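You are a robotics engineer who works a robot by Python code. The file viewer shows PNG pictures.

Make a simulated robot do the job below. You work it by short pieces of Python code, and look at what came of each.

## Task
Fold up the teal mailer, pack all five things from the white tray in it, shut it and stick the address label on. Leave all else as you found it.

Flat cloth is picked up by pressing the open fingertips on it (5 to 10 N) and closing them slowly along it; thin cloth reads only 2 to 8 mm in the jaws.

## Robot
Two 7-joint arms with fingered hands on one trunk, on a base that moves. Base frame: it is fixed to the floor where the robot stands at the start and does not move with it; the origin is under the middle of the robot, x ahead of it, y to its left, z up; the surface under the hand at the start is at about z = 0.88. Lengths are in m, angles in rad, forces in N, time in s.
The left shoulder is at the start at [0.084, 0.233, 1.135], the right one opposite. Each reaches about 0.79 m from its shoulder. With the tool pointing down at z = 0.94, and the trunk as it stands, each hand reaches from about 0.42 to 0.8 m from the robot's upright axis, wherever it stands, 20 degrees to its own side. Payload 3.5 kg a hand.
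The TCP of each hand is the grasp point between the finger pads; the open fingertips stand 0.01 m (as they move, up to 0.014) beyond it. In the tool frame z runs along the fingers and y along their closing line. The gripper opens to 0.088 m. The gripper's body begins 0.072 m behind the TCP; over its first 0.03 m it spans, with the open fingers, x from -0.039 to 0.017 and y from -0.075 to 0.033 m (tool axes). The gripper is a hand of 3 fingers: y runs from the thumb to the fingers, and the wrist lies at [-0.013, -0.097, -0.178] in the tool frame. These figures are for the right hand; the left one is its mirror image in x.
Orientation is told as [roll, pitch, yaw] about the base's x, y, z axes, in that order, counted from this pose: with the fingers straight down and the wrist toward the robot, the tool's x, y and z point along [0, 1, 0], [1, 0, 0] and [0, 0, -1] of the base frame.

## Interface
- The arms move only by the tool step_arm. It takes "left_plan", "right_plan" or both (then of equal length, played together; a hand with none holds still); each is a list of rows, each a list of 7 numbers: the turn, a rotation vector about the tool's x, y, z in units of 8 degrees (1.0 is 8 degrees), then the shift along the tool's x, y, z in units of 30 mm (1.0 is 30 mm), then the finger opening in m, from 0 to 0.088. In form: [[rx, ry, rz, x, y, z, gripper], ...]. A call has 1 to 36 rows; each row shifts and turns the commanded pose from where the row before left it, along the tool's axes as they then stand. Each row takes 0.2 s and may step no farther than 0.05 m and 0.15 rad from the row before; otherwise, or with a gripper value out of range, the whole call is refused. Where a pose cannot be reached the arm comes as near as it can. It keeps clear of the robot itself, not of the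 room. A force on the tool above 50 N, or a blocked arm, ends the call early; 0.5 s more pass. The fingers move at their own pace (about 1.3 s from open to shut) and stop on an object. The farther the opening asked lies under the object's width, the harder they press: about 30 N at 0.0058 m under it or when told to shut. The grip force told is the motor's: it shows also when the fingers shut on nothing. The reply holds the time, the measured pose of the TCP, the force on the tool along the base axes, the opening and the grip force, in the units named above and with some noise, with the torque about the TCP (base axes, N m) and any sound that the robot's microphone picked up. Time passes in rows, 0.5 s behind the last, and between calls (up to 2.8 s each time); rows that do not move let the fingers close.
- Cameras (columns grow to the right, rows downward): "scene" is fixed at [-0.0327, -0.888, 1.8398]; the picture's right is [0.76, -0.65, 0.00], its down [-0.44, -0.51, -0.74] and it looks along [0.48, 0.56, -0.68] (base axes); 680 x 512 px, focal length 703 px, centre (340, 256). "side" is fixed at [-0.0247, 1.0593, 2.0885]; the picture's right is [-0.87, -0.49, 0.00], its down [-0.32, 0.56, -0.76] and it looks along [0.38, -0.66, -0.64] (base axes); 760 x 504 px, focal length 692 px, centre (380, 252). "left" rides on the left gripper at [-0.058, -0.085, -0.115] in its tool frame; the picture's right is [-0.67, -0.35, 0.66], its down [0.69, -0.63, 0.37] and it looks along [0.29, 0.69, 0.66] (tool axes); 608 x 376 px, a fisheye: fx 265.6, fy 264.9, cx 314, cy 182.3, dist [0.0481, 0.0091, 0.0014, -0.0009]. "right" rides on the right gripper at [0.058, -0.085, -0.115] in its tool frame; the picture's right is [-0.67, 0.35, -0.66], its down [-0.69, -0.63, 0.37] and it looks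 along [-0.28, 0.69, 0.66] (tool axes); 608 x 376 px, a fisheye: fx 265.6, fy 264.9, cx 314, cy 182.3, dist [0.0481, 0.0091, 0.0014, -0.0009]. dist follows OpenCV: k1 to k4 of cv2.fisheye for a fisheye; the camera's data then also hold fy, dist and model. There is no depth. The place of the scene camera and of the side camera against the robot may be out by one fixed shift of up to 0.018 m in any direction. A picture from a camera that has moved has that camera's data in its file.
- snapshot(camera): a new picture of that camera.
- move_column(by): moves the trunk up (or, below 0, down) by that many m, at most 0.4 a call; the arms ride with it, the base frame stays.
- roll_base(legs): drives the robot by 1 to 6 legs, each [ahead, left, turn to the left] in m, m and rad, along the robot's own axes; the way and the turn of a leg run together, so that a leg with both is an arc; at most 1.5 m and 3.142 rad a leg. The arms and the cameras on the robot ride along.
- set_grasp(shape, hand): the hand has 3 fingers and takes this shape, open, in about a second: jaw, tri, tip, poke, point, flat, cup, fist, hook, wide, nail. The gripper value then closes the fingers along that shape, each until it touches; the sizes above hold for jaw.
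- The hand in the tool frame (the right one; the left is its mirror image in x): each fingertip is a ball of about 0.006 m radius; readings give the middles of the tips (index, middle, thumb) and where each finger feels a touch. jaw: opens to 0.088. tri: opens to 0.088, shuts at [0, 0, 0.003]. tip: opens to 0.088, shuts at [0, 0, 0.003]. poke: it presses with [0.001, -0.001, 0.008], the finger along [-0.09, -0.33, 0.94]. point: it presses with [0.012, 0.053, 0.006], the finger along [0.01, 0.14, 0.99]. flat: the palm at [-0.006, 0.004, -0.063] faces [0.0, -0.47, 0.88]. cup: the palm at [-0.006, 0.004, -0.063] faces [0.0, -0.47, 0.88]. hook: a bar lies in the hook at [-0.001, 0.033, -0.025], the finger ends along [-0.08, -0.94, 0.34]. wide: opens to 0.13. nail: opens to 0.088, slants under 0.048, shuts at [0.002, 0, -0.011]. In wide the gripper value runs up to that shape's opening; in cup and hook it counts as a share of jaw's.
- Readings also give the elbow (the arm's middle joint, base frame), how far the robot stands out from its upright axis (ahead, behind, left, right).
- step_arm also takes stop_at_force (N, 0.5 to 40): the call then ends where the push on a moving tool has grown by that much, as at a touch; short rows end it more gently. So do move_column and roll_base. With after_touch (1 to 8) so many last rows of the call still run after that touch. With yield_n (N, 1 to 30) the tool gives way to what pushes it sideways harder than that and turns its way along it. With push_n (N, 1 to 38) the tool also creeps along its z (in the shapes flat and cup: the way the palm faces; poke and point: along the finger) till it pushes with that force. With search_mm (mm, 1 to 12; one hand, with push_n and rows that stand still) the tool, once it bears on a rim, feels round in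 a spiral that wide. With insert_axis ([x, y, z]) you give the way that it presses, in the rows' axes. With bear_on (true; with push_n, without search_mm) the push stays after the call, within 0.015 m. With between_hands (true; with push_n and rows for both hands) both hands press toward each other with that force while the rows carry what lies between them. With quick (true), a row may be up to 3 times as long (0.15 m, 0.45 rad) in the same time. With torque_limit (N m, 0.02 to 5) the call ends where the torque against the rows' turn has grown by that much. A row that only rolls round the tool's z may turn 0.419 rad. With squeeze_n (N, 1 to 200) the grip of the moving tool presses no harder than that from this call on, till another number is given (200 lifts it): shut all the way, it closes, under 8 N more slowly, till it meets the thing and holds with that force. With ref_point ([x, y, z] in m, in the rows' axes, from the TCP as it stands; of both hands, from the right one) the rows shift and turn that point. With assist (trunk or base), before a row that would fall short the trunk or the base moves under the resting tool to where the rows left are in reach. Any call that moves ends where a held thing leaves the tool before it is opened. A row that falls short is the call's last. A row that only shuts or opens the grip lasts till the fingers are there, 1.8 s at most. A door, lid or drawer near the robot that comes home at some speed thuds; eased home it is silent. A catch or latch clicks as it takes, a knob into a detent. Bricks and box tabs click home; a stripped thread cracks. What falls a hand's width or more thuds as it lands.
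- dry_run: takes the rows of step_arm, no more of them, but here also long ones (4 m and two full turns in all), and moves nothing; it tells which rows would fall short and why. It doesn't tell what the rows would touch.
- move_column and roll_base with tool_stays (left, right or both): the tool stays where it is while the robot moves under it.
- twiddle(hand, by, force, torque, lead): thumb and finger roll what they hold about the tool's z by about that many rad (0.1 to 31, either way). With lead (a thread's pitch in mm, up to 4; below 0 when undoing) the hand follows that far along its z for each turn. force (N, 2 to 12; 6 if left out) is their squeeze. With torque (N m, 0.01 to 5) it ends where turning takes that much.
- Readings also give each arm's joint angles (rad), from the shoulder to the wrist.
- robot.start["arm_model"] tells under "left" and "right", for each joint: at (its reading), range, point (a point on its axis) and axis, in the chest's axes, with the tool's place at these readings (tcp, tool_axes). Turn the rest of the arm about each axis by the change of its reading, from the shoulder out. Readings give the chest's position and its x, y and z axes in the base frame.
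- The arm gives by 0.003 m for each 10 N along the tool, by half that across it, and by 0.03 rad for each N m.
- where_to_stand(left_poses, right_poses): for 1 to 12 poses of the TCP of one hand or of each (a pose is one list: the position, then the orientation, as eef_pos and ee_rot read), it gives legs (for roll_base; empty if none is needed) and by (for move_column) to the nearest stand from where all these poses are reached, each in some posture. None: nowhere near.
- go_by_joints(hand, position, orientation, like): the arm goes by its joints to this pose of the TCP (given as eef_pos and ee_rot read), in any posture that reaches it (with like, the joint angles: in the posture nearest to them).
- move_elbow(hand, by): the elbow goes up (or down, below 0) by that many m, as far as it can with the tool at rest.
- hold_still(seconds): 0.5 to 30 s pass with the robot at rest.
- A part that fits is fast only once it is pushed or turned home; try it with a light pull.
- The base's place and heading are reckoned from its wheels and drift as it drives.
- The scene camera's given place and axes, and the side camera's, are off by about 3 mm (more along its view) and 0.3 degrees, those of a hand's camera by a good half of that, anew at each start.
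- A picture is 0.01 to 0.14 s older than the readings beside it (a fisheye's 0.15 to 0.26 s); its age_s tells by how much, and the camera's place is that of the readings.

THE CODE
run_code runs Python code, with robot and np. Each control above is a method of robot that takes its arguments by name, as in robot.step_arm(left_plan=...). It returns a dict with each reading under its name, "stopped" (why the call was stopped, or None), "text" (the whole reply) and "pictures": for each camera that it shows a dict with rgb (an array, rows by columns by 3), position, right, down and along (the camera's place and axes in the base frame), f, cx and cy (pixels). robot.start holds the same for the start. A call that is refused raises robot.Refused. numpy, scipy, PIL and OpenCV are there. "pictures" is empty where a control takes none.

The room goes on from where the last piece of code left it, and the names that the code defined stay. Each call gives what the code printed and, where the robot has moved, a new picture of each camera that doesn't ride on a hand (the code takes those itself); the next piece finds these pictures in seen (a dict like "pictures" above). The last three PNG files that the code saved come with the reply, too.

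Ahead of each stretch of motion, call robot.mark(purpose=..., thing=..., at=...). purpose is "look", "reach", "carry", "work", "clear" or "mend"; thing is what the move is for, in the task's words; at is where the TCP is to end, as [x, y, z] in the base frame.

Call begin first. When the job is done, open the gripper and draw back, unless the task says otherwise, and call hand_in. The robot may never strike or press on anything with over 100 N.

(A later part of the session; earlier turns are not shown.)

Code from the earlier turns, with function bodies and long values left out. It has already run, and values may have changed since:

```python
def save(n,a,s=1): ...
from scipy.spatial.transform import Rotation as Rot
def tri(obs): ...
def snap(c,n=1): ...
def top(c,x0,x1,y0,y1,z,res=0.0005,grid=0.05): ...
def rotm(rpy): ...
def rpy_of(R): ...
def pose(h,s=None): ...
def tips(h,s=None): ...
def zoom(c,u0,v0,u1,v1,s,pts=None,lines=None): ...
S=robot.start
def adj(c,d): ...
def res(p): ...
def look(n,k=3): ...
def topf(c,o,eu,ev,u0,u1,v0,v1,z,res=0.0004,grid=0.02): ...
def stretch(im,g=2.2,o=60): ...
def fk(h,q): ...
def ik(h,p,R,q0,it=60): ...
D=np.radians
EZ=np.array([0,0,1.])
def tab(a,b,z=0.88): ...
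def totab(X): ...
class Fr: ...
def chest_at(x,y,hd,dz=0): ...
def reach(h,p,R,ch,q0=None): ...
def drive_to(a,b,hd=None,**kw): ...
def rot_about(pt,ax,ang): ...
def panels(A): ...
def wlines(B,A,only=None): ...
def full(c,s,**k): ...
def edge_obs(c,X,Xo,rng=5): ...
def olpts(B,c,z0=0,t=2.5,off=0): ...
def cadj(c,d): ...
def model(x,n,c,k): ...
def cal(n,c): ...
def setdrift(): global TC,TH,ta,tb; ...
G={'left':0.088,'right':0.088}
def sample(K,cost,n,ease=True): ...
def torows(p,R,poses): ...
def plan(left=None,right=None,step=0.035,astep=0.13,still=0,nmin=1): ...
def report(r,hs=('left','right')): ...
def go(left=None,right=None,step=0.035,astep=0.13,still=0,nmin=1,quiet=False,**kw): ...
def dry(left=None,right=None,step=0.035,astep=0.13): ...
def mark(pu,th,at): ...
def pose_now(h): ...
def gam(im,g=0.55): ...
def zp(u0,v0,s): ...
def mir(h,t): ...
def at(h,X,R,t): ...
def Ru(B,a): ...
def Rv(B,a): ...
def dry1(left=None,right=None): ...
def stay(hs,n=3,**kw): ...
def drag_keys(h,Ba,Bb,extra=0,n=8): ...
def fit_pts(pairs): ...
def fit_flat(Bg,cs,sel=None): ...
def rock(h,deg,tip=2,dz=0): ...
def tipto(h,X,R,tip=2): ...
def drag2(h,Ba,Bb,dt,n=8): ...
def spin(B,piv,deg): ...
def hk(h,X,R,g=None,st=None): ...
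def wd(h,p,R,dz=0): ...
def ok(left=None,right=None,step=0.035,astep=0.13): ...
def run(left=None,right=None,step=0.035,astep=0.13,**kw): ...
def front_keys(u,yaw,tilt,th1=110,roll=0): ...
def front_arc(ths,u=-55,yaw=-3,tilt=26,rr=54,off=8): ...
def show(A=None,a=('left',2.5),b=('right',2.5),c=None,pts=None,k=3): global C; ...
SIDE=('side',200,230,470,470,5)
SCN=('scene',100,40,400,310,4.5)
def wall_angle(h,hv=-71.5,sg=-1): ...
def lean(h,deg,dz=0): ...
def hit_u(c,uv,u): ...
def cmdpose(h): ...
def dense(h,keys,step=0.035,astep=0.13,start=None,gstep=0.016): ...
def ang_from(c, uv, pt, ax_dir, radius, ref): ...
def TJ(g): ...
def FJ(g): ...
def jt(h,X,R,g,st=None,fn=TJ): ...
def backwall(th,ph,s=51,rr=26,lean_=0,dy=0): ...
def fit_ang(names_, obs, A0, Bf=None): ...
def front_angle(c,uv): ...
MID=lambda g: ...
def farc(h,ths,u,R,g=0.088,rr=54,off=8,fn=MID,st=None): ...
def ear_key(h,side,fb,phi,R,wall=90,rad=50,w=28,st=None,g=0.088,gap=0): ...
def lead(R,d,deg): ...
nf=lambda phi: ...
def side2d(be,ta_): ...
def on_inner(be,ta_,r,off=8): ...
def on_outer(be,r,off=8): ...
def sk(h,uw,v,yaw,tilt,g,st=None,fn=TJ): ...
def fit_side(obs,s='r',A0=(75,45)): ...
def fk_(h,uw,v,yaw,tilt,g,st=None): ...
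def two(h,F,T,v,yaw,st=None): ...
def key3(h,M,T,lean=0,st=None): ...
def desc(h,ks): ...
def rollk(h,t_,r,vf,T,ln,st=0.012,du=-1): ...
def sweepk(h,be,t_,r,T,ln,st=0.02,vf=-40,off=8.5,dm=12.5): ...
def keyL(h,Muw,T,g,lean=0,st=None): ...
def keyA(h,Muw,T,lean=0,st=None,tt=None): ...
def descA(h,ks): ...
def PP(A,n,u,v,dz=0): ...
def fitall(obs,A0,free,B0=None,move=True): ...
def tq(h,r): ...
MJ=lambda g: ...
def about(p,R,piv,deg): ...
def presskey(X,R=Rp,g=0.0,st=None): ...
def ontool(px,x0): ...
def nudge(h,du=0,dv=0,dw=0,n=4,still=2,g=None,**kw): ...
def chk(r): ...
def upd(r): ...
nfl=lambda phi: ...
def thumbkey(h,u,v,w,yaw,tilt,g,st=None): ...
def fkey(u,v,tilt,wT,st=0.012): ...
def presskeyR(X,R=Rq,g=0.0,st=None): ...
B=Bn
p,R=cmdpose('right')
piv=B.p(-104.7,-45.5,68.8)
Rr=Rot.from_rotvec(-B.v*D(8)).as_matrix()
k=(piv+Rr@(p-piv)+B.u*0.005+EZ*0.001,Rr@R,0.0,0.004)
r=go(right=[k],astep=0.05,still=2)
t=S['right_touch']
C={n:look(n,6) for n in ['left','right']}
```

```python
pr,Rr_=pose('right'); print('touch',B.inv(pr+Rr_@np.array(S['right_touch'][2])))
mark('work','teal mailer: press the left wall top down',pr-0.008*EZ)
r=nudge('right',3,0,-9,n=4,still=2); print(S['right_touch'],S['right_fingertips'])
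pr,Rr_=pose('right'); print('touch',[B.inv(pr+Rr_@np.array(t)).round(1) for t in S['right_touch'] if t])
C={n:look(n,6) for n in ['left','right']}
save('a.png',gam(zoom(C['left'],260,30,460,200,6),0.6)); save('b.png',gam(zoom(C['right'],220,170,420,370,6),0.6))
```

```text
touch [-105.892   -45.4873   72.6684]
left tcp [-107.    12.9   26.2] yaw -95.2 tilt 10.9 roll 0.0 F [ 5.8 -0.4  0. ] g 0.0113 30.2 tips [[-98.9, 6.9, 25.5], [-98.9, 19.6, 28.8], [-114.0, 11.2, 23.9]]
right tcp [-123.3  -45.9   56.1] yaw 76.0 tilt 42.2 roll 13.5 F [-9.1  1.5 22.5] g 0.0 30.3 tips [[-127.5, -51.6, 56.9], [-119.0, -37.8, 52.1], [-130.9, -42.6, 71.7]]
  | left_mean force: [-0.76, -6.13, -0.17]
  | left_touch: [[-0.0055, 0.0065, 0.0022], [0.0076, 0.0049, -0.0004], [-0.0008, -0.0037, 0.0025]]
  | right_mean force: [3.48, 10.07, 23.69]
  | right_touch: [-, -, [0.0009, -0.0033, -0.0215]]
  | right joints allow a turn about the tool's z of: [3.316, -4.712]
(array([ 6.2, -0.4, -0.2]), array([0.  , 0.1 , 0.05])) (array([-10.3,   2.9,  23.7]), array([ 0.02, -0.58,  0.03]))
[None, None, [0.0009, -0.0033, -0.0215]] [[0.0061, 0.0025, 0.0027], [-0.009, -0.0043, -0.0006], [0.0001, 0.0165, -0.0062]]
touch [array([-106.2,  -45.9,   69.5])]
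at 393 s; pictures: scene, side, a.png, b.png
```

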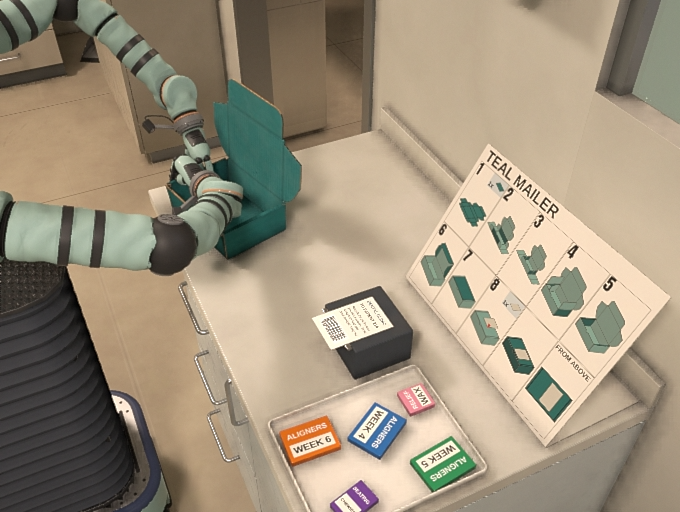

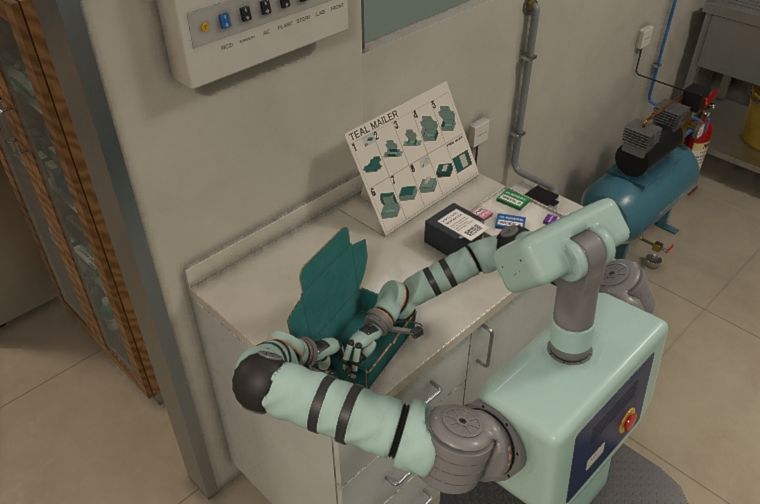

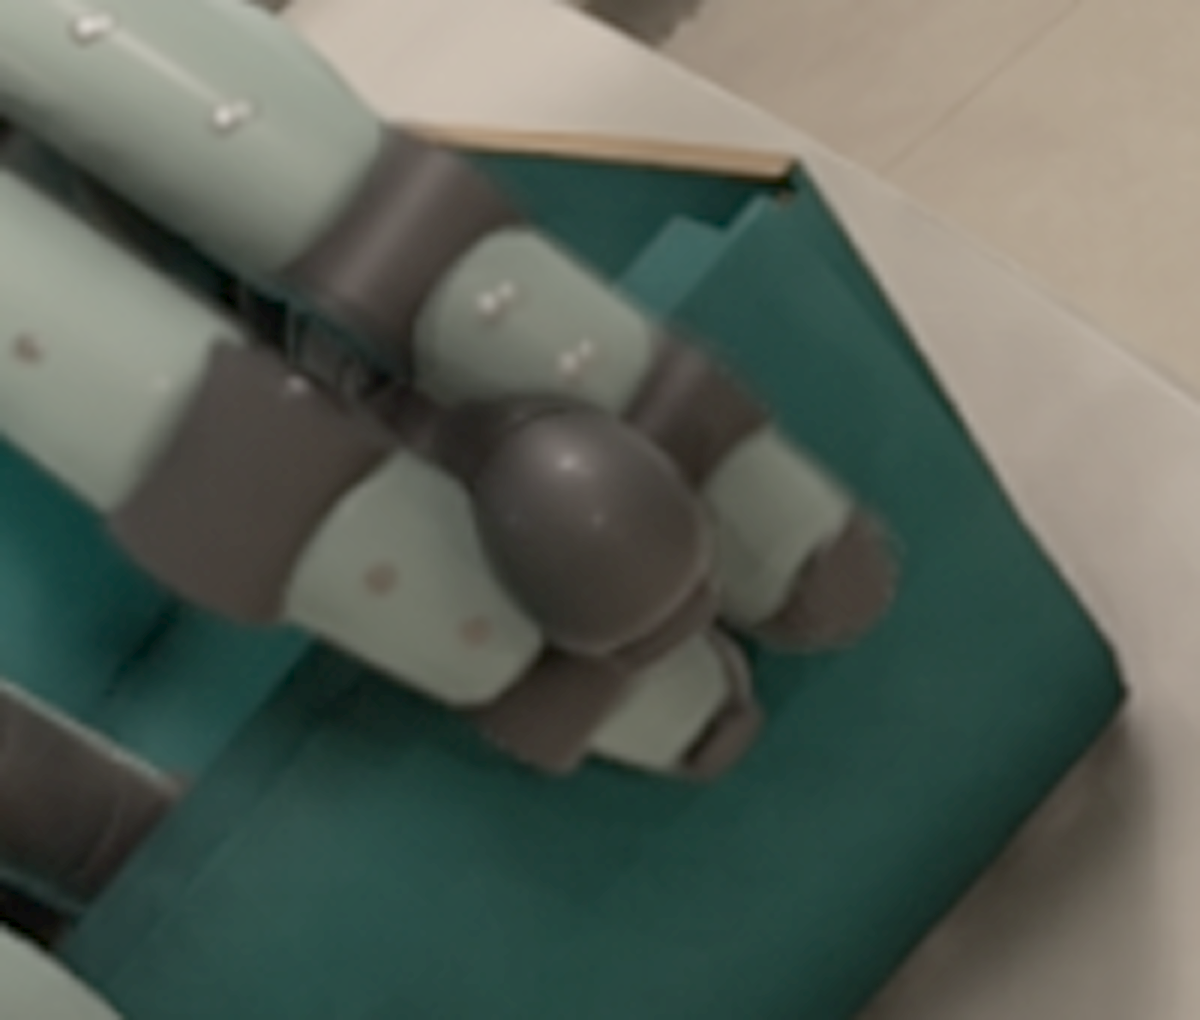

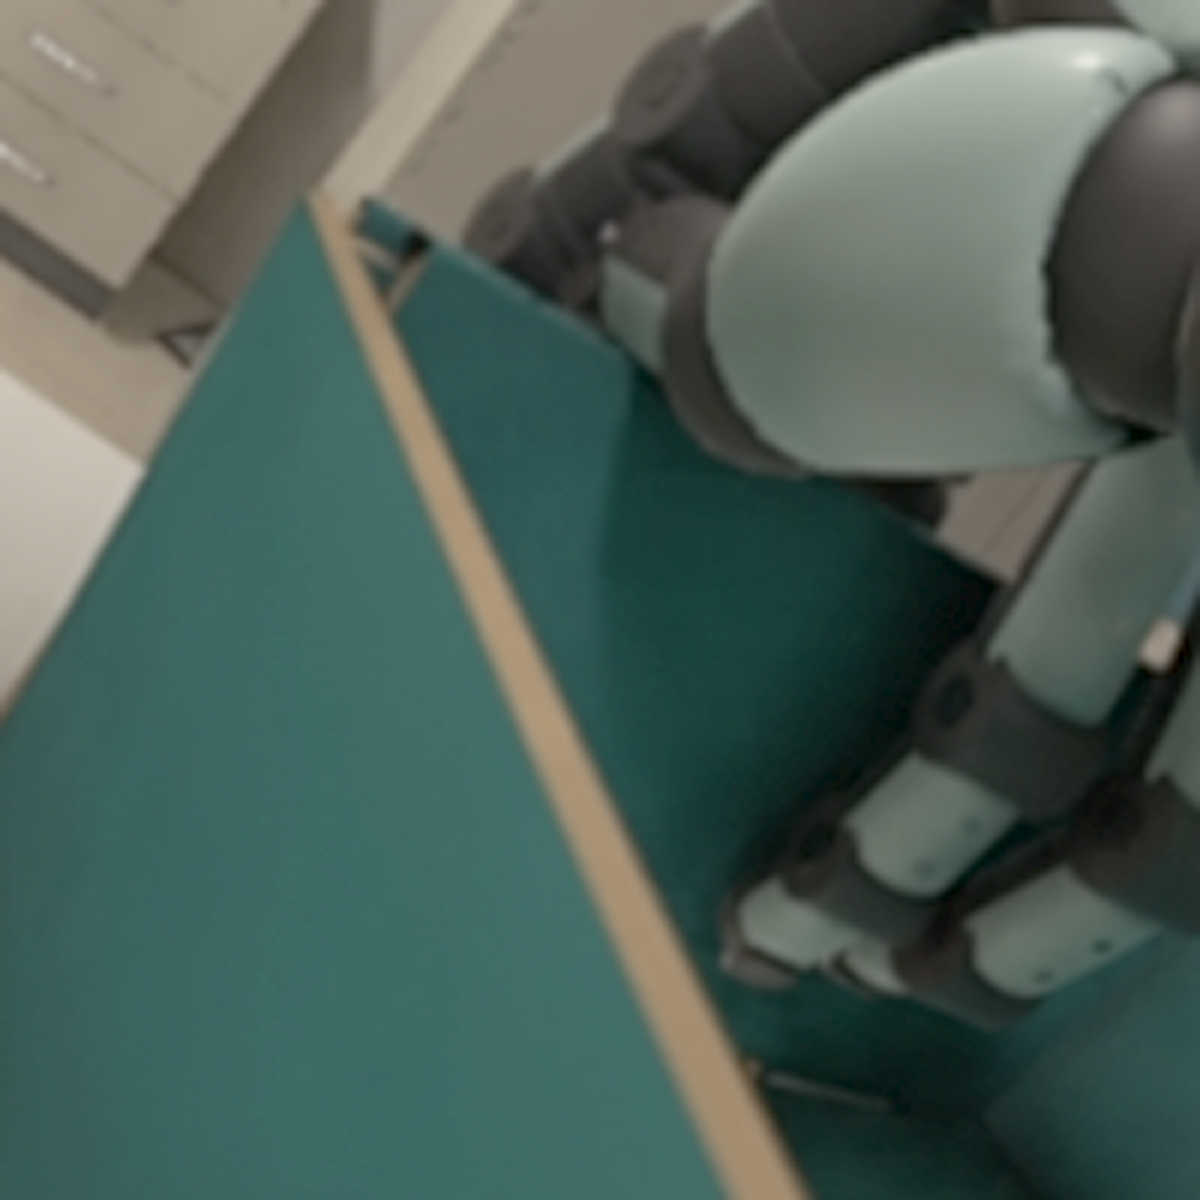

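```python
pl_,_=pose('left'); mark('work','teal mailer: press the left wall top down',pl_)
r=stay(['left'],5,squeeze_n=6); report(r,['right']); print(tq('left',r),tq('right',r))
C={n:look(n,6) for n in ['left','right']}
save('a.png',gam(zoom(C['left'],260,30,460,200,6),0.6)); save('b.png',gam(zoom(C['right'],220,170,420,370,6),0.6))
```

```text
left tcp [-107.3   12.7   26.4] yaw -95.5 tilt 11.1 roll 0.1 F [ 3.2 -0.1  0.1] g 0.0133 6.2 tips [[-96.4, 6.5, 25.4], [-96.3, 20.2, 27.4], [-115.8, 13.0, 22.4]]
  | left_mean force: [-0.93, -3.82, -0.02]
  | left_touch: [[-0.0057, 0.0068, 0.0014], [0.0079, 0.0054, -0.0001], [0.0005, -0.0041, 0.0035]]
  | right_mean force: [0.25, 6.84, 18.98]
  | left joints allow a turn about the tool's z of: [4.712, -3.142]
right tcp [-121.5  -46.8   54.9] yaw 76.1 tilt 42.4 roll 13.4 F [-5.2 -2.  18.6] g 0.0 29.9 tips [[-124.4, -52.2, 54.4], [-116.3, -39.1, 50.5], [-129.8, -42.3, 72.6]]
  | left_mean force: [-0.93, -3.82, -0.02]
  | left_touch: [[-0.0057, 0.0068, 0.0014], [0.0079, 0.0054, -0.0001], [0.0005, -0.0041, 0.0035]]
  | right_mean force: [0.25, 6.84, 18.98]
  | left joints allow a turn about the tool's z of: [4.712, -3.142]
(array([ 3.9, -0.7, -0. ]), array([0.01, 0.02, 0.  ])) (array([-6.8, -0.2, 19. ]), array([ 0.05, -0.46, -0.02]))
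at 397 s; pictures: scene, side, a.png, b.png
```

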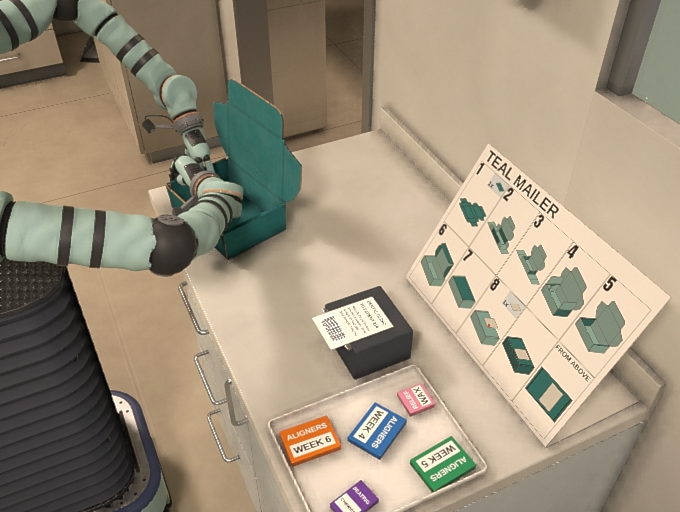

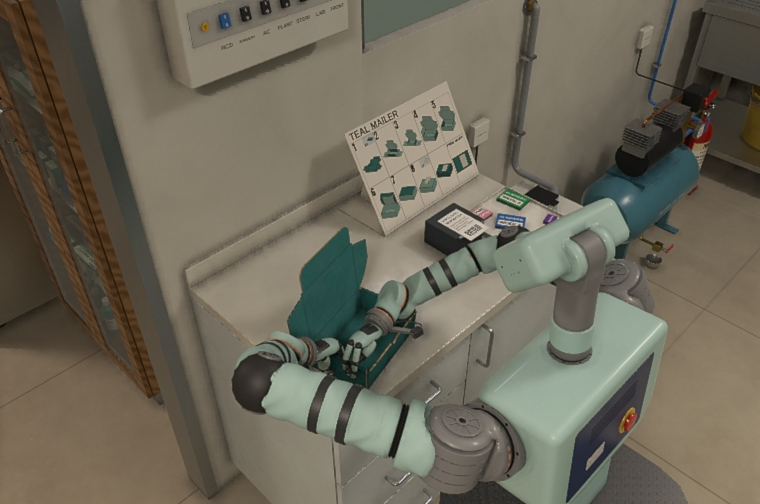

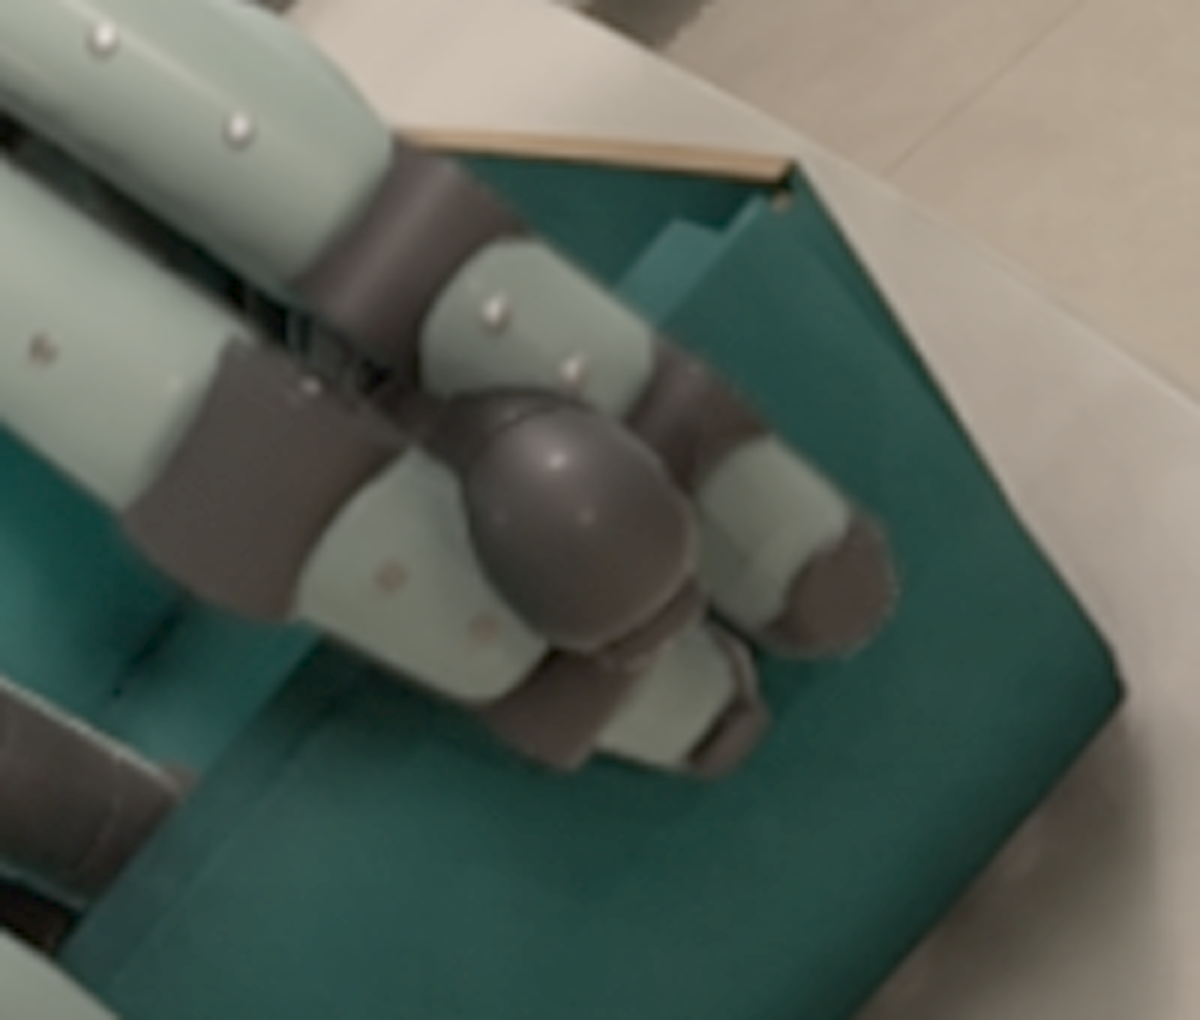

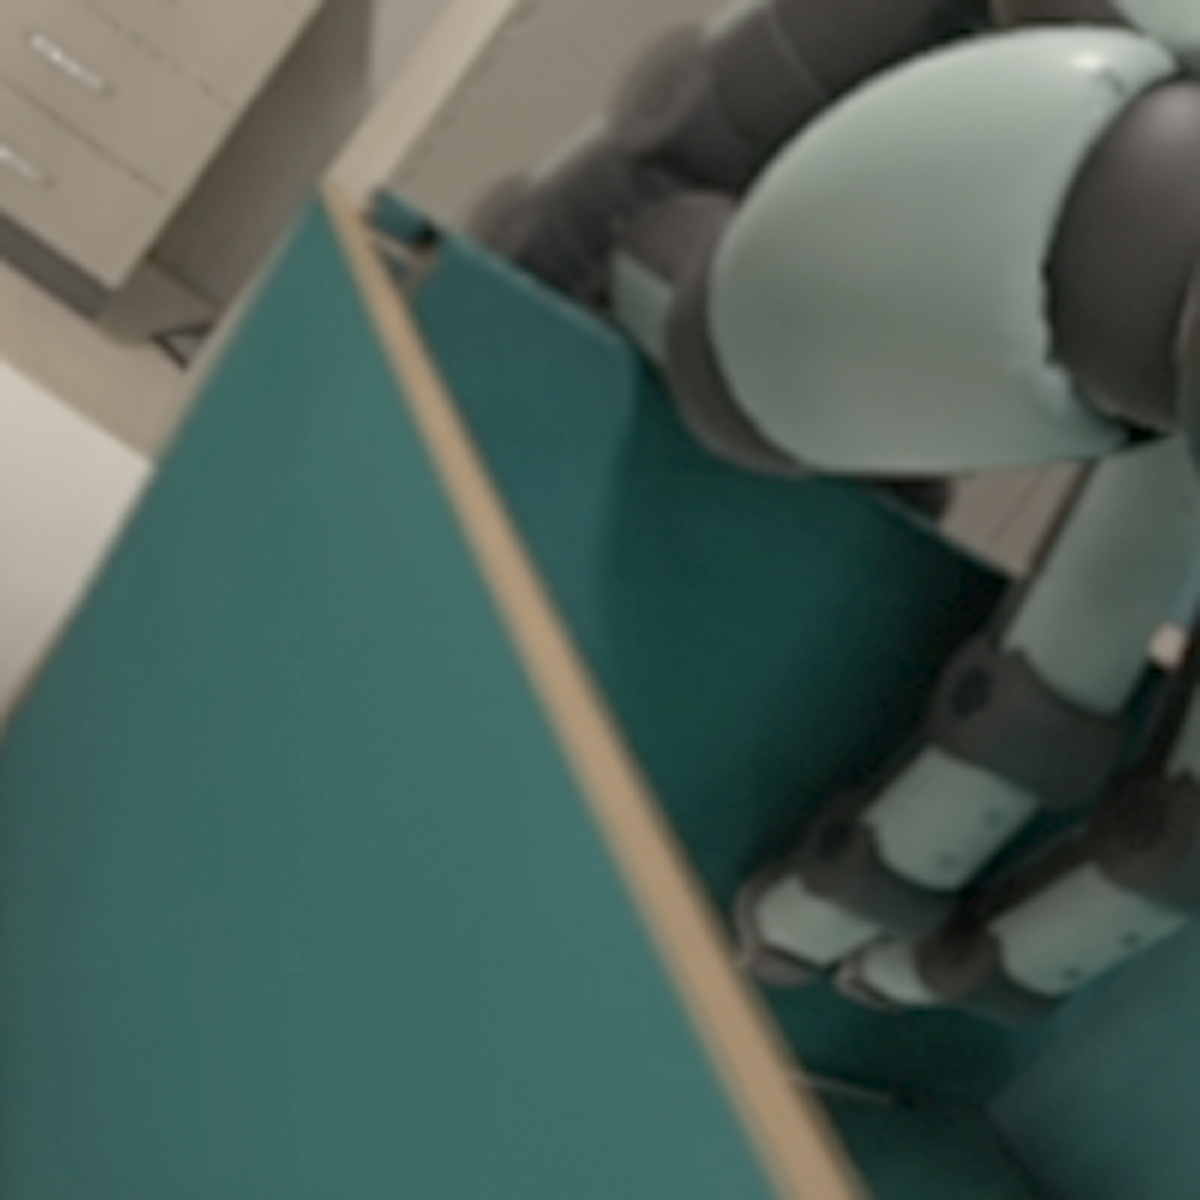

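```python
pr,_=pose('right'); mark('work','teal mailer: press the left wall top down',pr+B.u*0.004-0.003*EZ)
r=nudge('right',6,0,-4,n=4,still=2); print(S['right_touch'],S['right_fingertips'])
pr,Rr_=pose('right'); print('touch',[B.inv(pr+Rr_@np.array(t)).round(1) for t in S['right_touch'] if t])
C={n:look(n,6) for n in ['left','right']}
save('a.png',gam(zoom(C['left'],260,30,460,200,6),0.6)); save('b.png',gam(zoom(C['right'],220,170,420,370,6),0.6))
```

```text
left tcp [-107.7   12.9   26.6] yaw -95.5 tilt 11.2 roll 0.1 F [ 5.1 -0.6 -1.4] g 0.0117 5.6 tips [[-96.2, 7.4, 25.2], [-96.8, 20.7, 26.9], [-116.4, 14.1, 23.7]]
right tcp [-119.   -47.1   54.3] yaw 76.2 tilt 42.2 roll 13.3 F [-14.    1.2  24.2] g 0.0 29.9 tips [[-126.3, -52.7, 56.1], [-115.6, -39.3, 49.8], [-127.8, -42.1, 73.4]]
  | left_mean force: [-0.85, -5.24, -0.18]
  | left_touch: [[-0.0047, 0.0066, 0.0038], [0.0091, 0.0063, 0.001], [0.0, -0.0029, 0.0016]]
  | right_mean force: [2.03, 13.28, 24.23]
  | right joints allow a turn about the tool's z of: [3.316, -6.283]
(array([ 5.3, -0.5, -0.2]), array([ 0.02, -0.05,  0.  ])) (array([-13.4,   1.2,  24.2]), array([ 0.02, -0.64,  0.03]))
Traceback (most recent call last):
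  File "code217", line 2, in <module>
    r=nudge('right',6,0,-4,n=4,still=2); print(S['right_touch'],S['right_fingertips'])
                                               ~^^^^^^^^^^^^^^^
KeyError: 'right_touch'
at 398 s; pictures: scene, side
```

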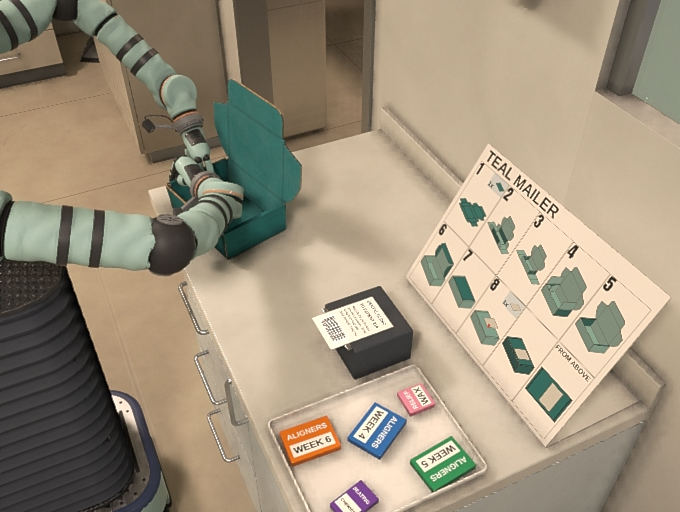

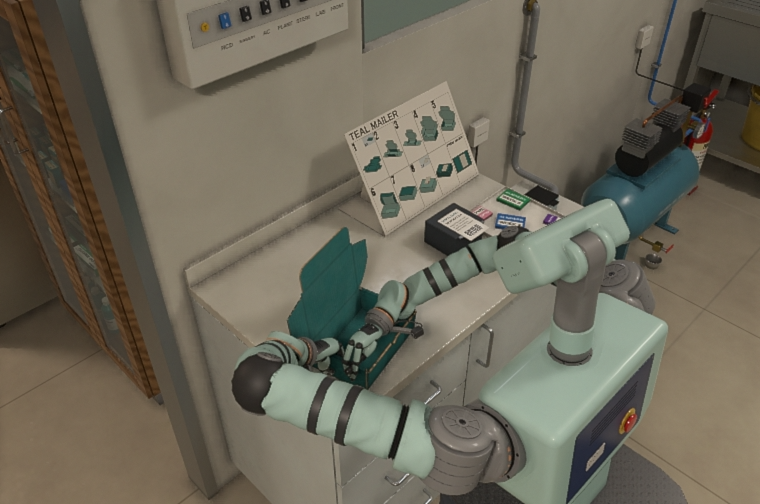

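```python
C={n:look(n,10) for n in ['left','right']}
save('a.png',gam(zoom(C['left'],350,45,410,100,18),0.6)); save('b.png',gam(zoom(C['right'],260,185,340,245,14),0.6)); save('c.png',gam(zoom(C['right'],320,300,400,370,14),0.5))
print(S['right_fingertips'])
```

```text
[[0.0064, 0.0054, 0.0041], [-0.0087, -0.0041, 0.0003], [-0.0009, 0.02, -0.008]]
at 402 s; pictures: a.png, b.png, c.png
```

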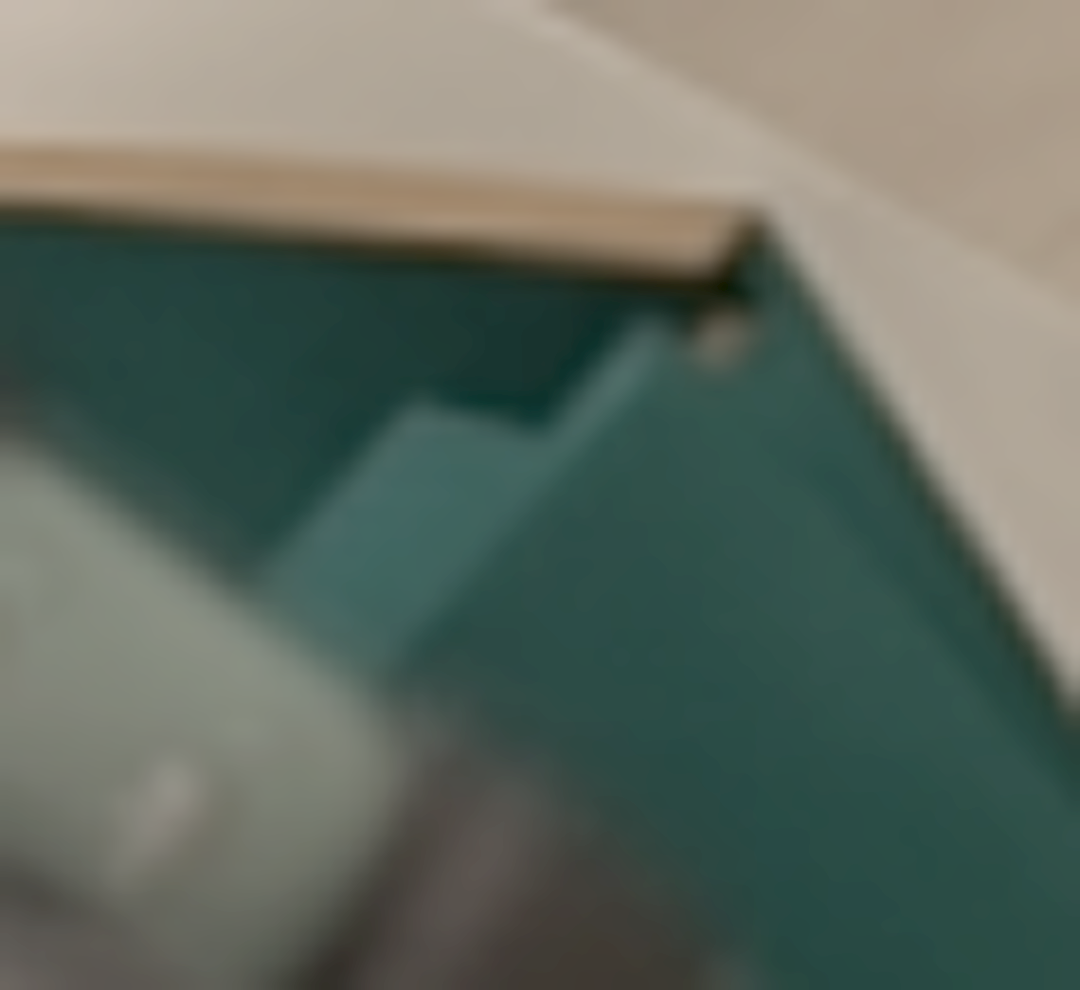

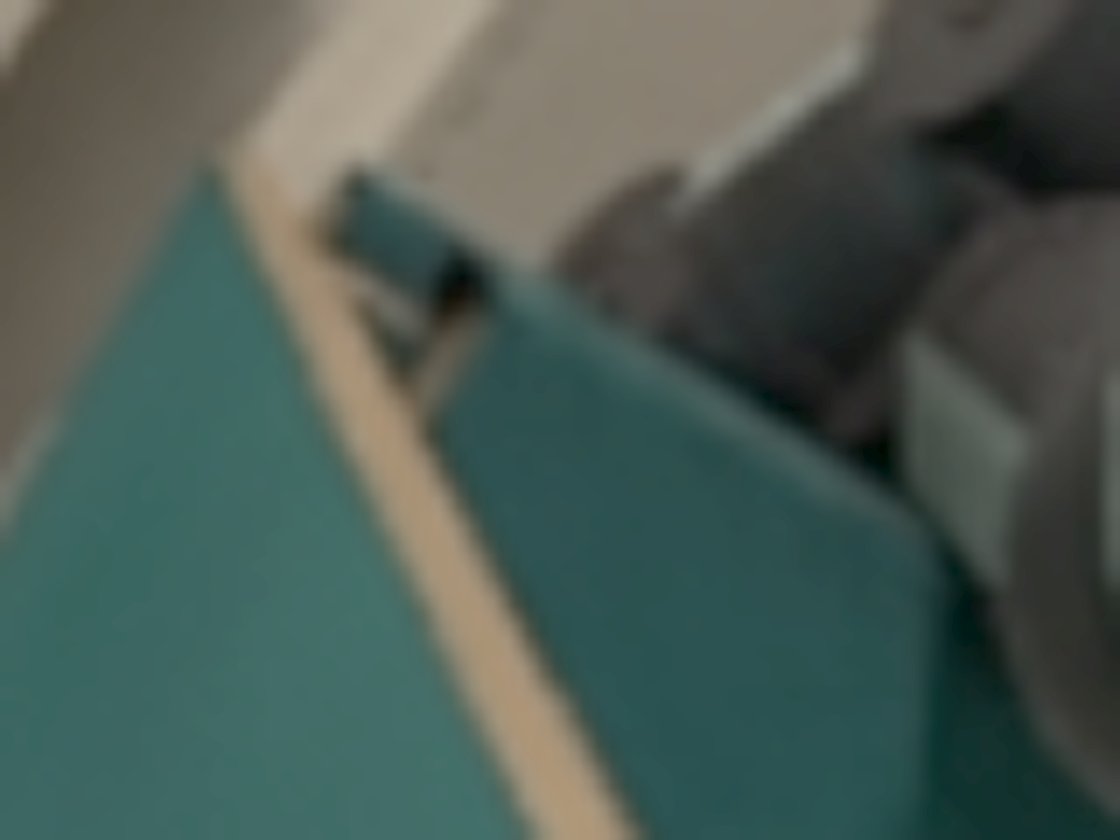

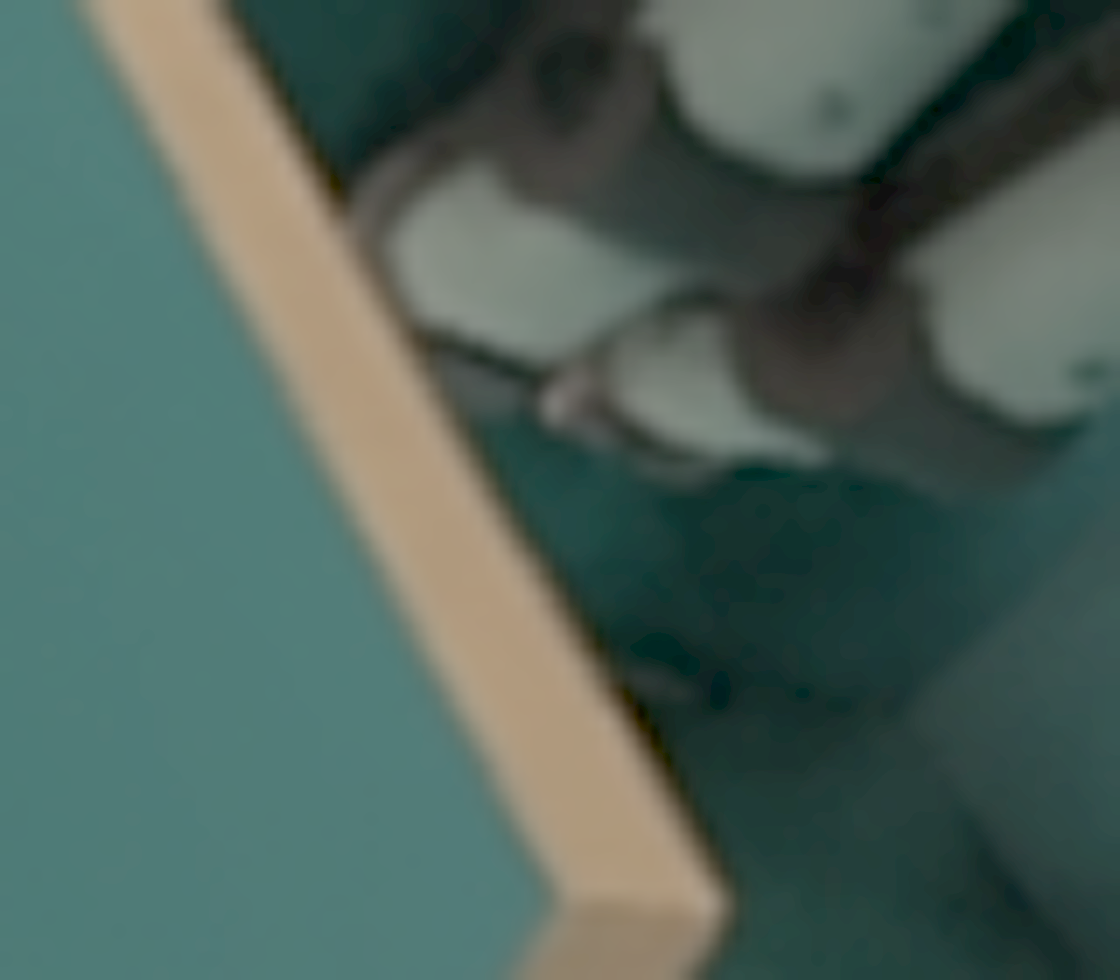

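```python
def nudge2(dl,dr,n=4,still=2,**kw):
    pl={}
    for h,d_ in (('left',dl),('right',dr)):
        p,R=pose(h); d=R.T@(B.u*d_[0]+B.v*d_[1]+EZ*d_[2])/30/n
        pl[h+'_plan']=[[0,0,0,*d,G[h]]]*n+[[0,0,0,0,0,0,G[h]]]*still
    r=upd(robot.step_arm(**pl,**kw)); report(r); print(tq('left',r),tq('right',r)); return r
pr,_=pose('right'); mark('work','teal mailer: press the left wall top down',pr-0.002*EZ)
r=nudge2((-1.5,0,-2),(2,0,-5))
print(S['right_fingertips'])
C={n:look(n,8) for n in ['left','right']}
save('a.png',gam(zoom(C['left'],350,45,410,100,18),0.6)); save('b.png',gam(zoom(C['right'],220,170,420,370,6),0.6))
```

```text
left tcp [-108.8   12.4   26.4] yaw -95.5 tilt 11.2 roll 0.1 F [ 6.  -0.   2.1] g 0.0122 6.0 tips [[-97.2, 5.9, 25.0], [-96.2, 19.3, 26.5], [-116.0, 13.5, 24.2]]
right tcp [-117.1  -48.3   51.7] yaw 76.1 tilt 42.5 roll 13.3 F [-12.8  -4.7  29. ] g 0.0 29.9 tips [[-115.5, -53.2, 49.1], [-112.2, -40.1, 45.8], [-126.8, -40.4, 76.7]]
  | left_mean force: [-0.23, -7.28, 1.27]
  | left_touch: [[-0.0055, 0.0091, 0.0034], [0.0083, 0.007, 0.0009], [0.0, -0.0015, 0.0021]]
  | right_mean force: [-4.53, 13.45, 28.94]
  | right_touch: [-, [-0.0087, -0.009, -0.0032], -]
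  | left joints allow a turn about the tool's z of: [4.712, -3.142]
  | right joints allow a turn about the tool's z of: [3.491, -6.283]
(array([7.3, 0.2, 1.3]), array([ 0.02, -0.01,  0.01])) (array([-13.2,  -5.3,  28.9]), array([ 0.14, -0.61, -0.09]))
[[0.0043, -0.0038, 0.001], [-0.0094, -0.0061, 0.0002], [-0.0027, 0.0252, -0.0118]]
at 403 s; pictures: scene, side, a.png, b.png
```

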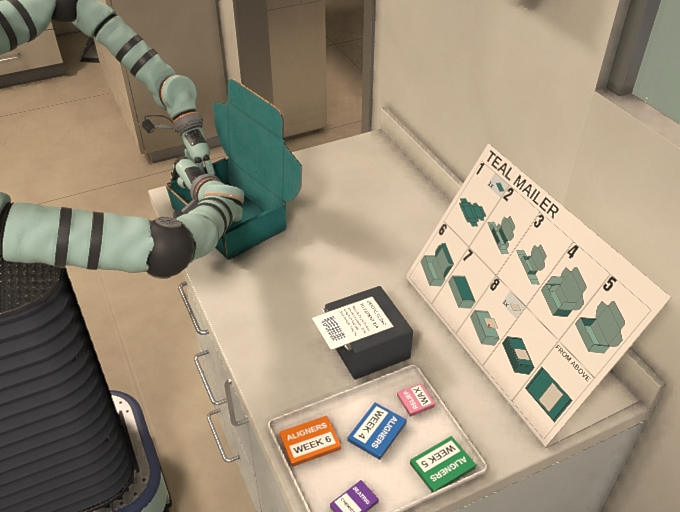

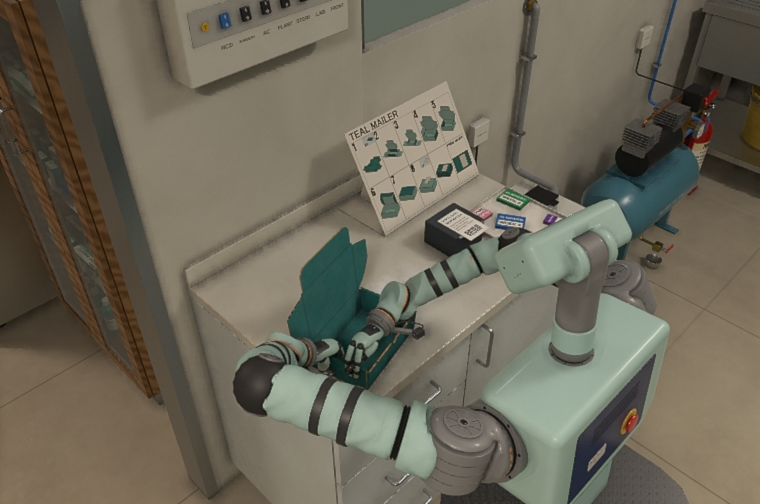

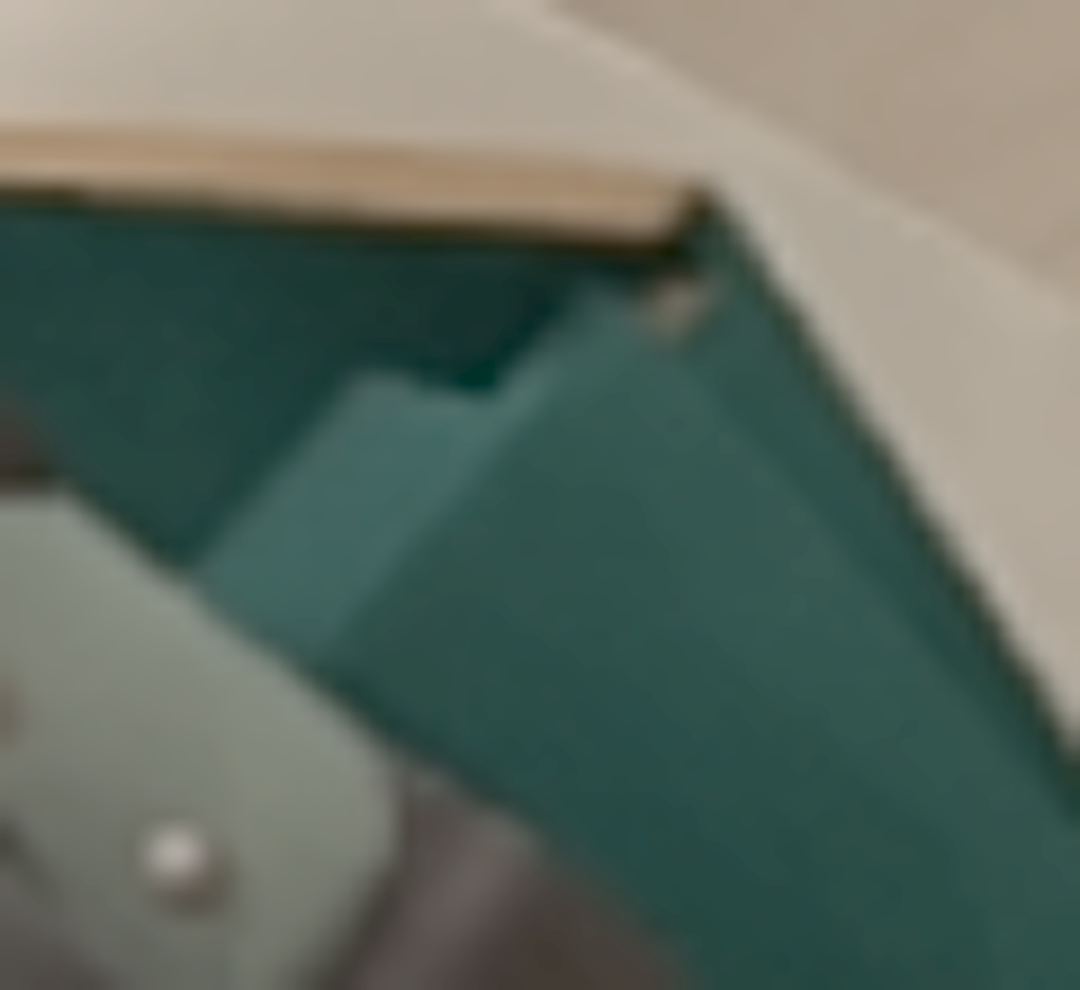

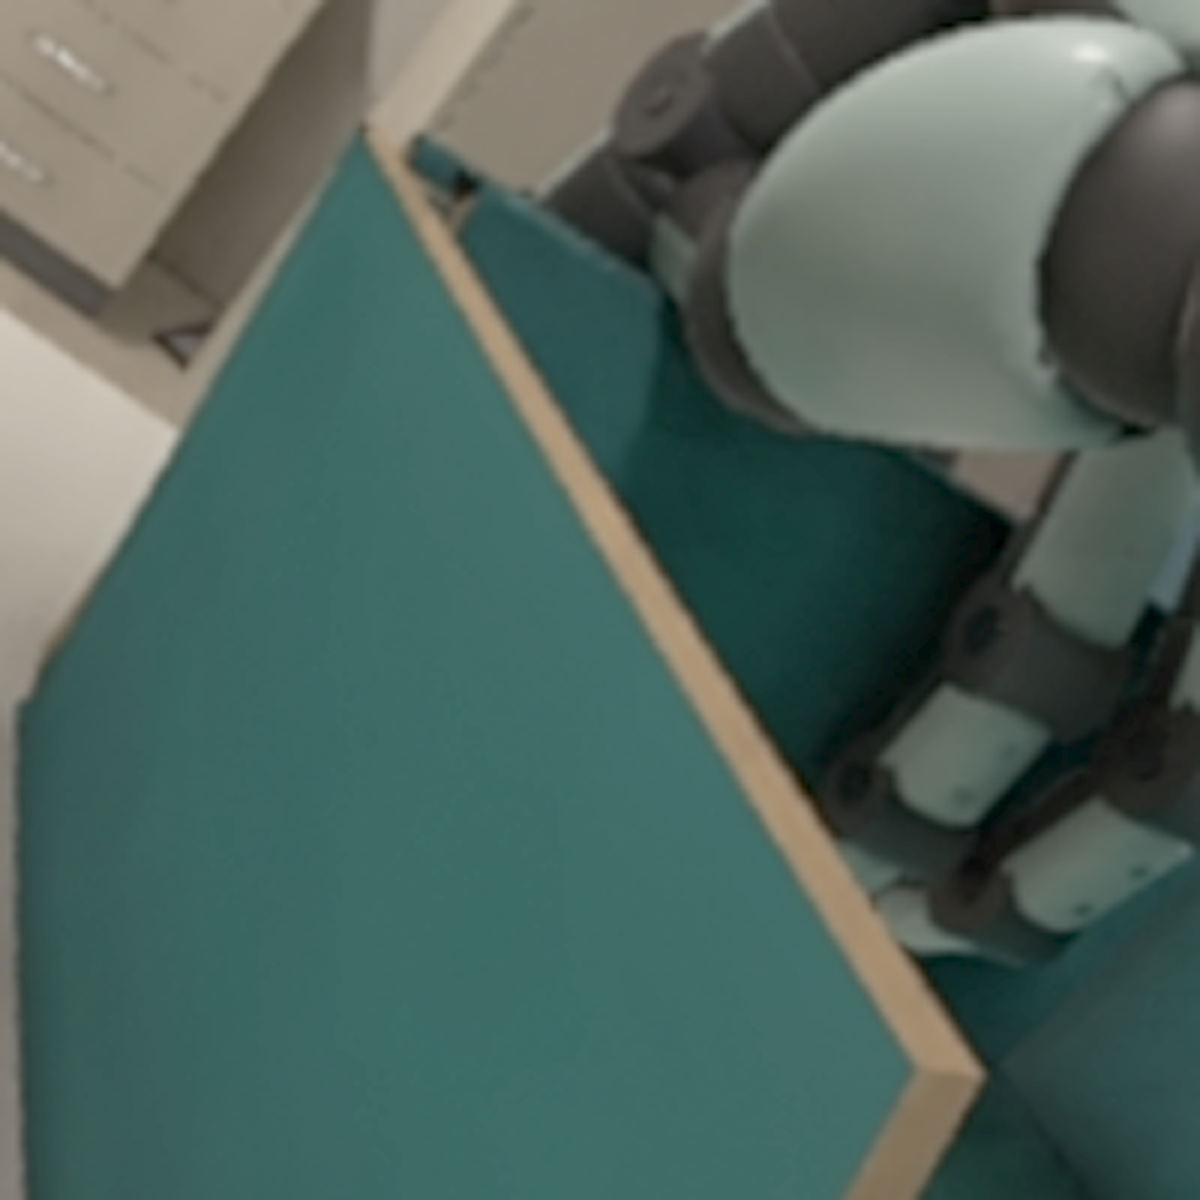

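```python
C={n:look(n,12) for n in ['left','right']}
c=C['left']; print(B.inv(np.array(c['position'])),B.inv(np.array(C['right']['position'])))
save('a.png',gam(zoom(c,355,45,460,165,10),0.6)); save('b.png',gam(zoom(C['right'],272,185,312,215,28),0.6)); save('c.png',gam(zoom(c,190,230,330,320,9),0.6))
```

```text
[-217.7423  -36.3451  123.1693] [  20.037  -112.4171   85.1848]
at 403 s; pictures: a.png, b.png, c.png
```

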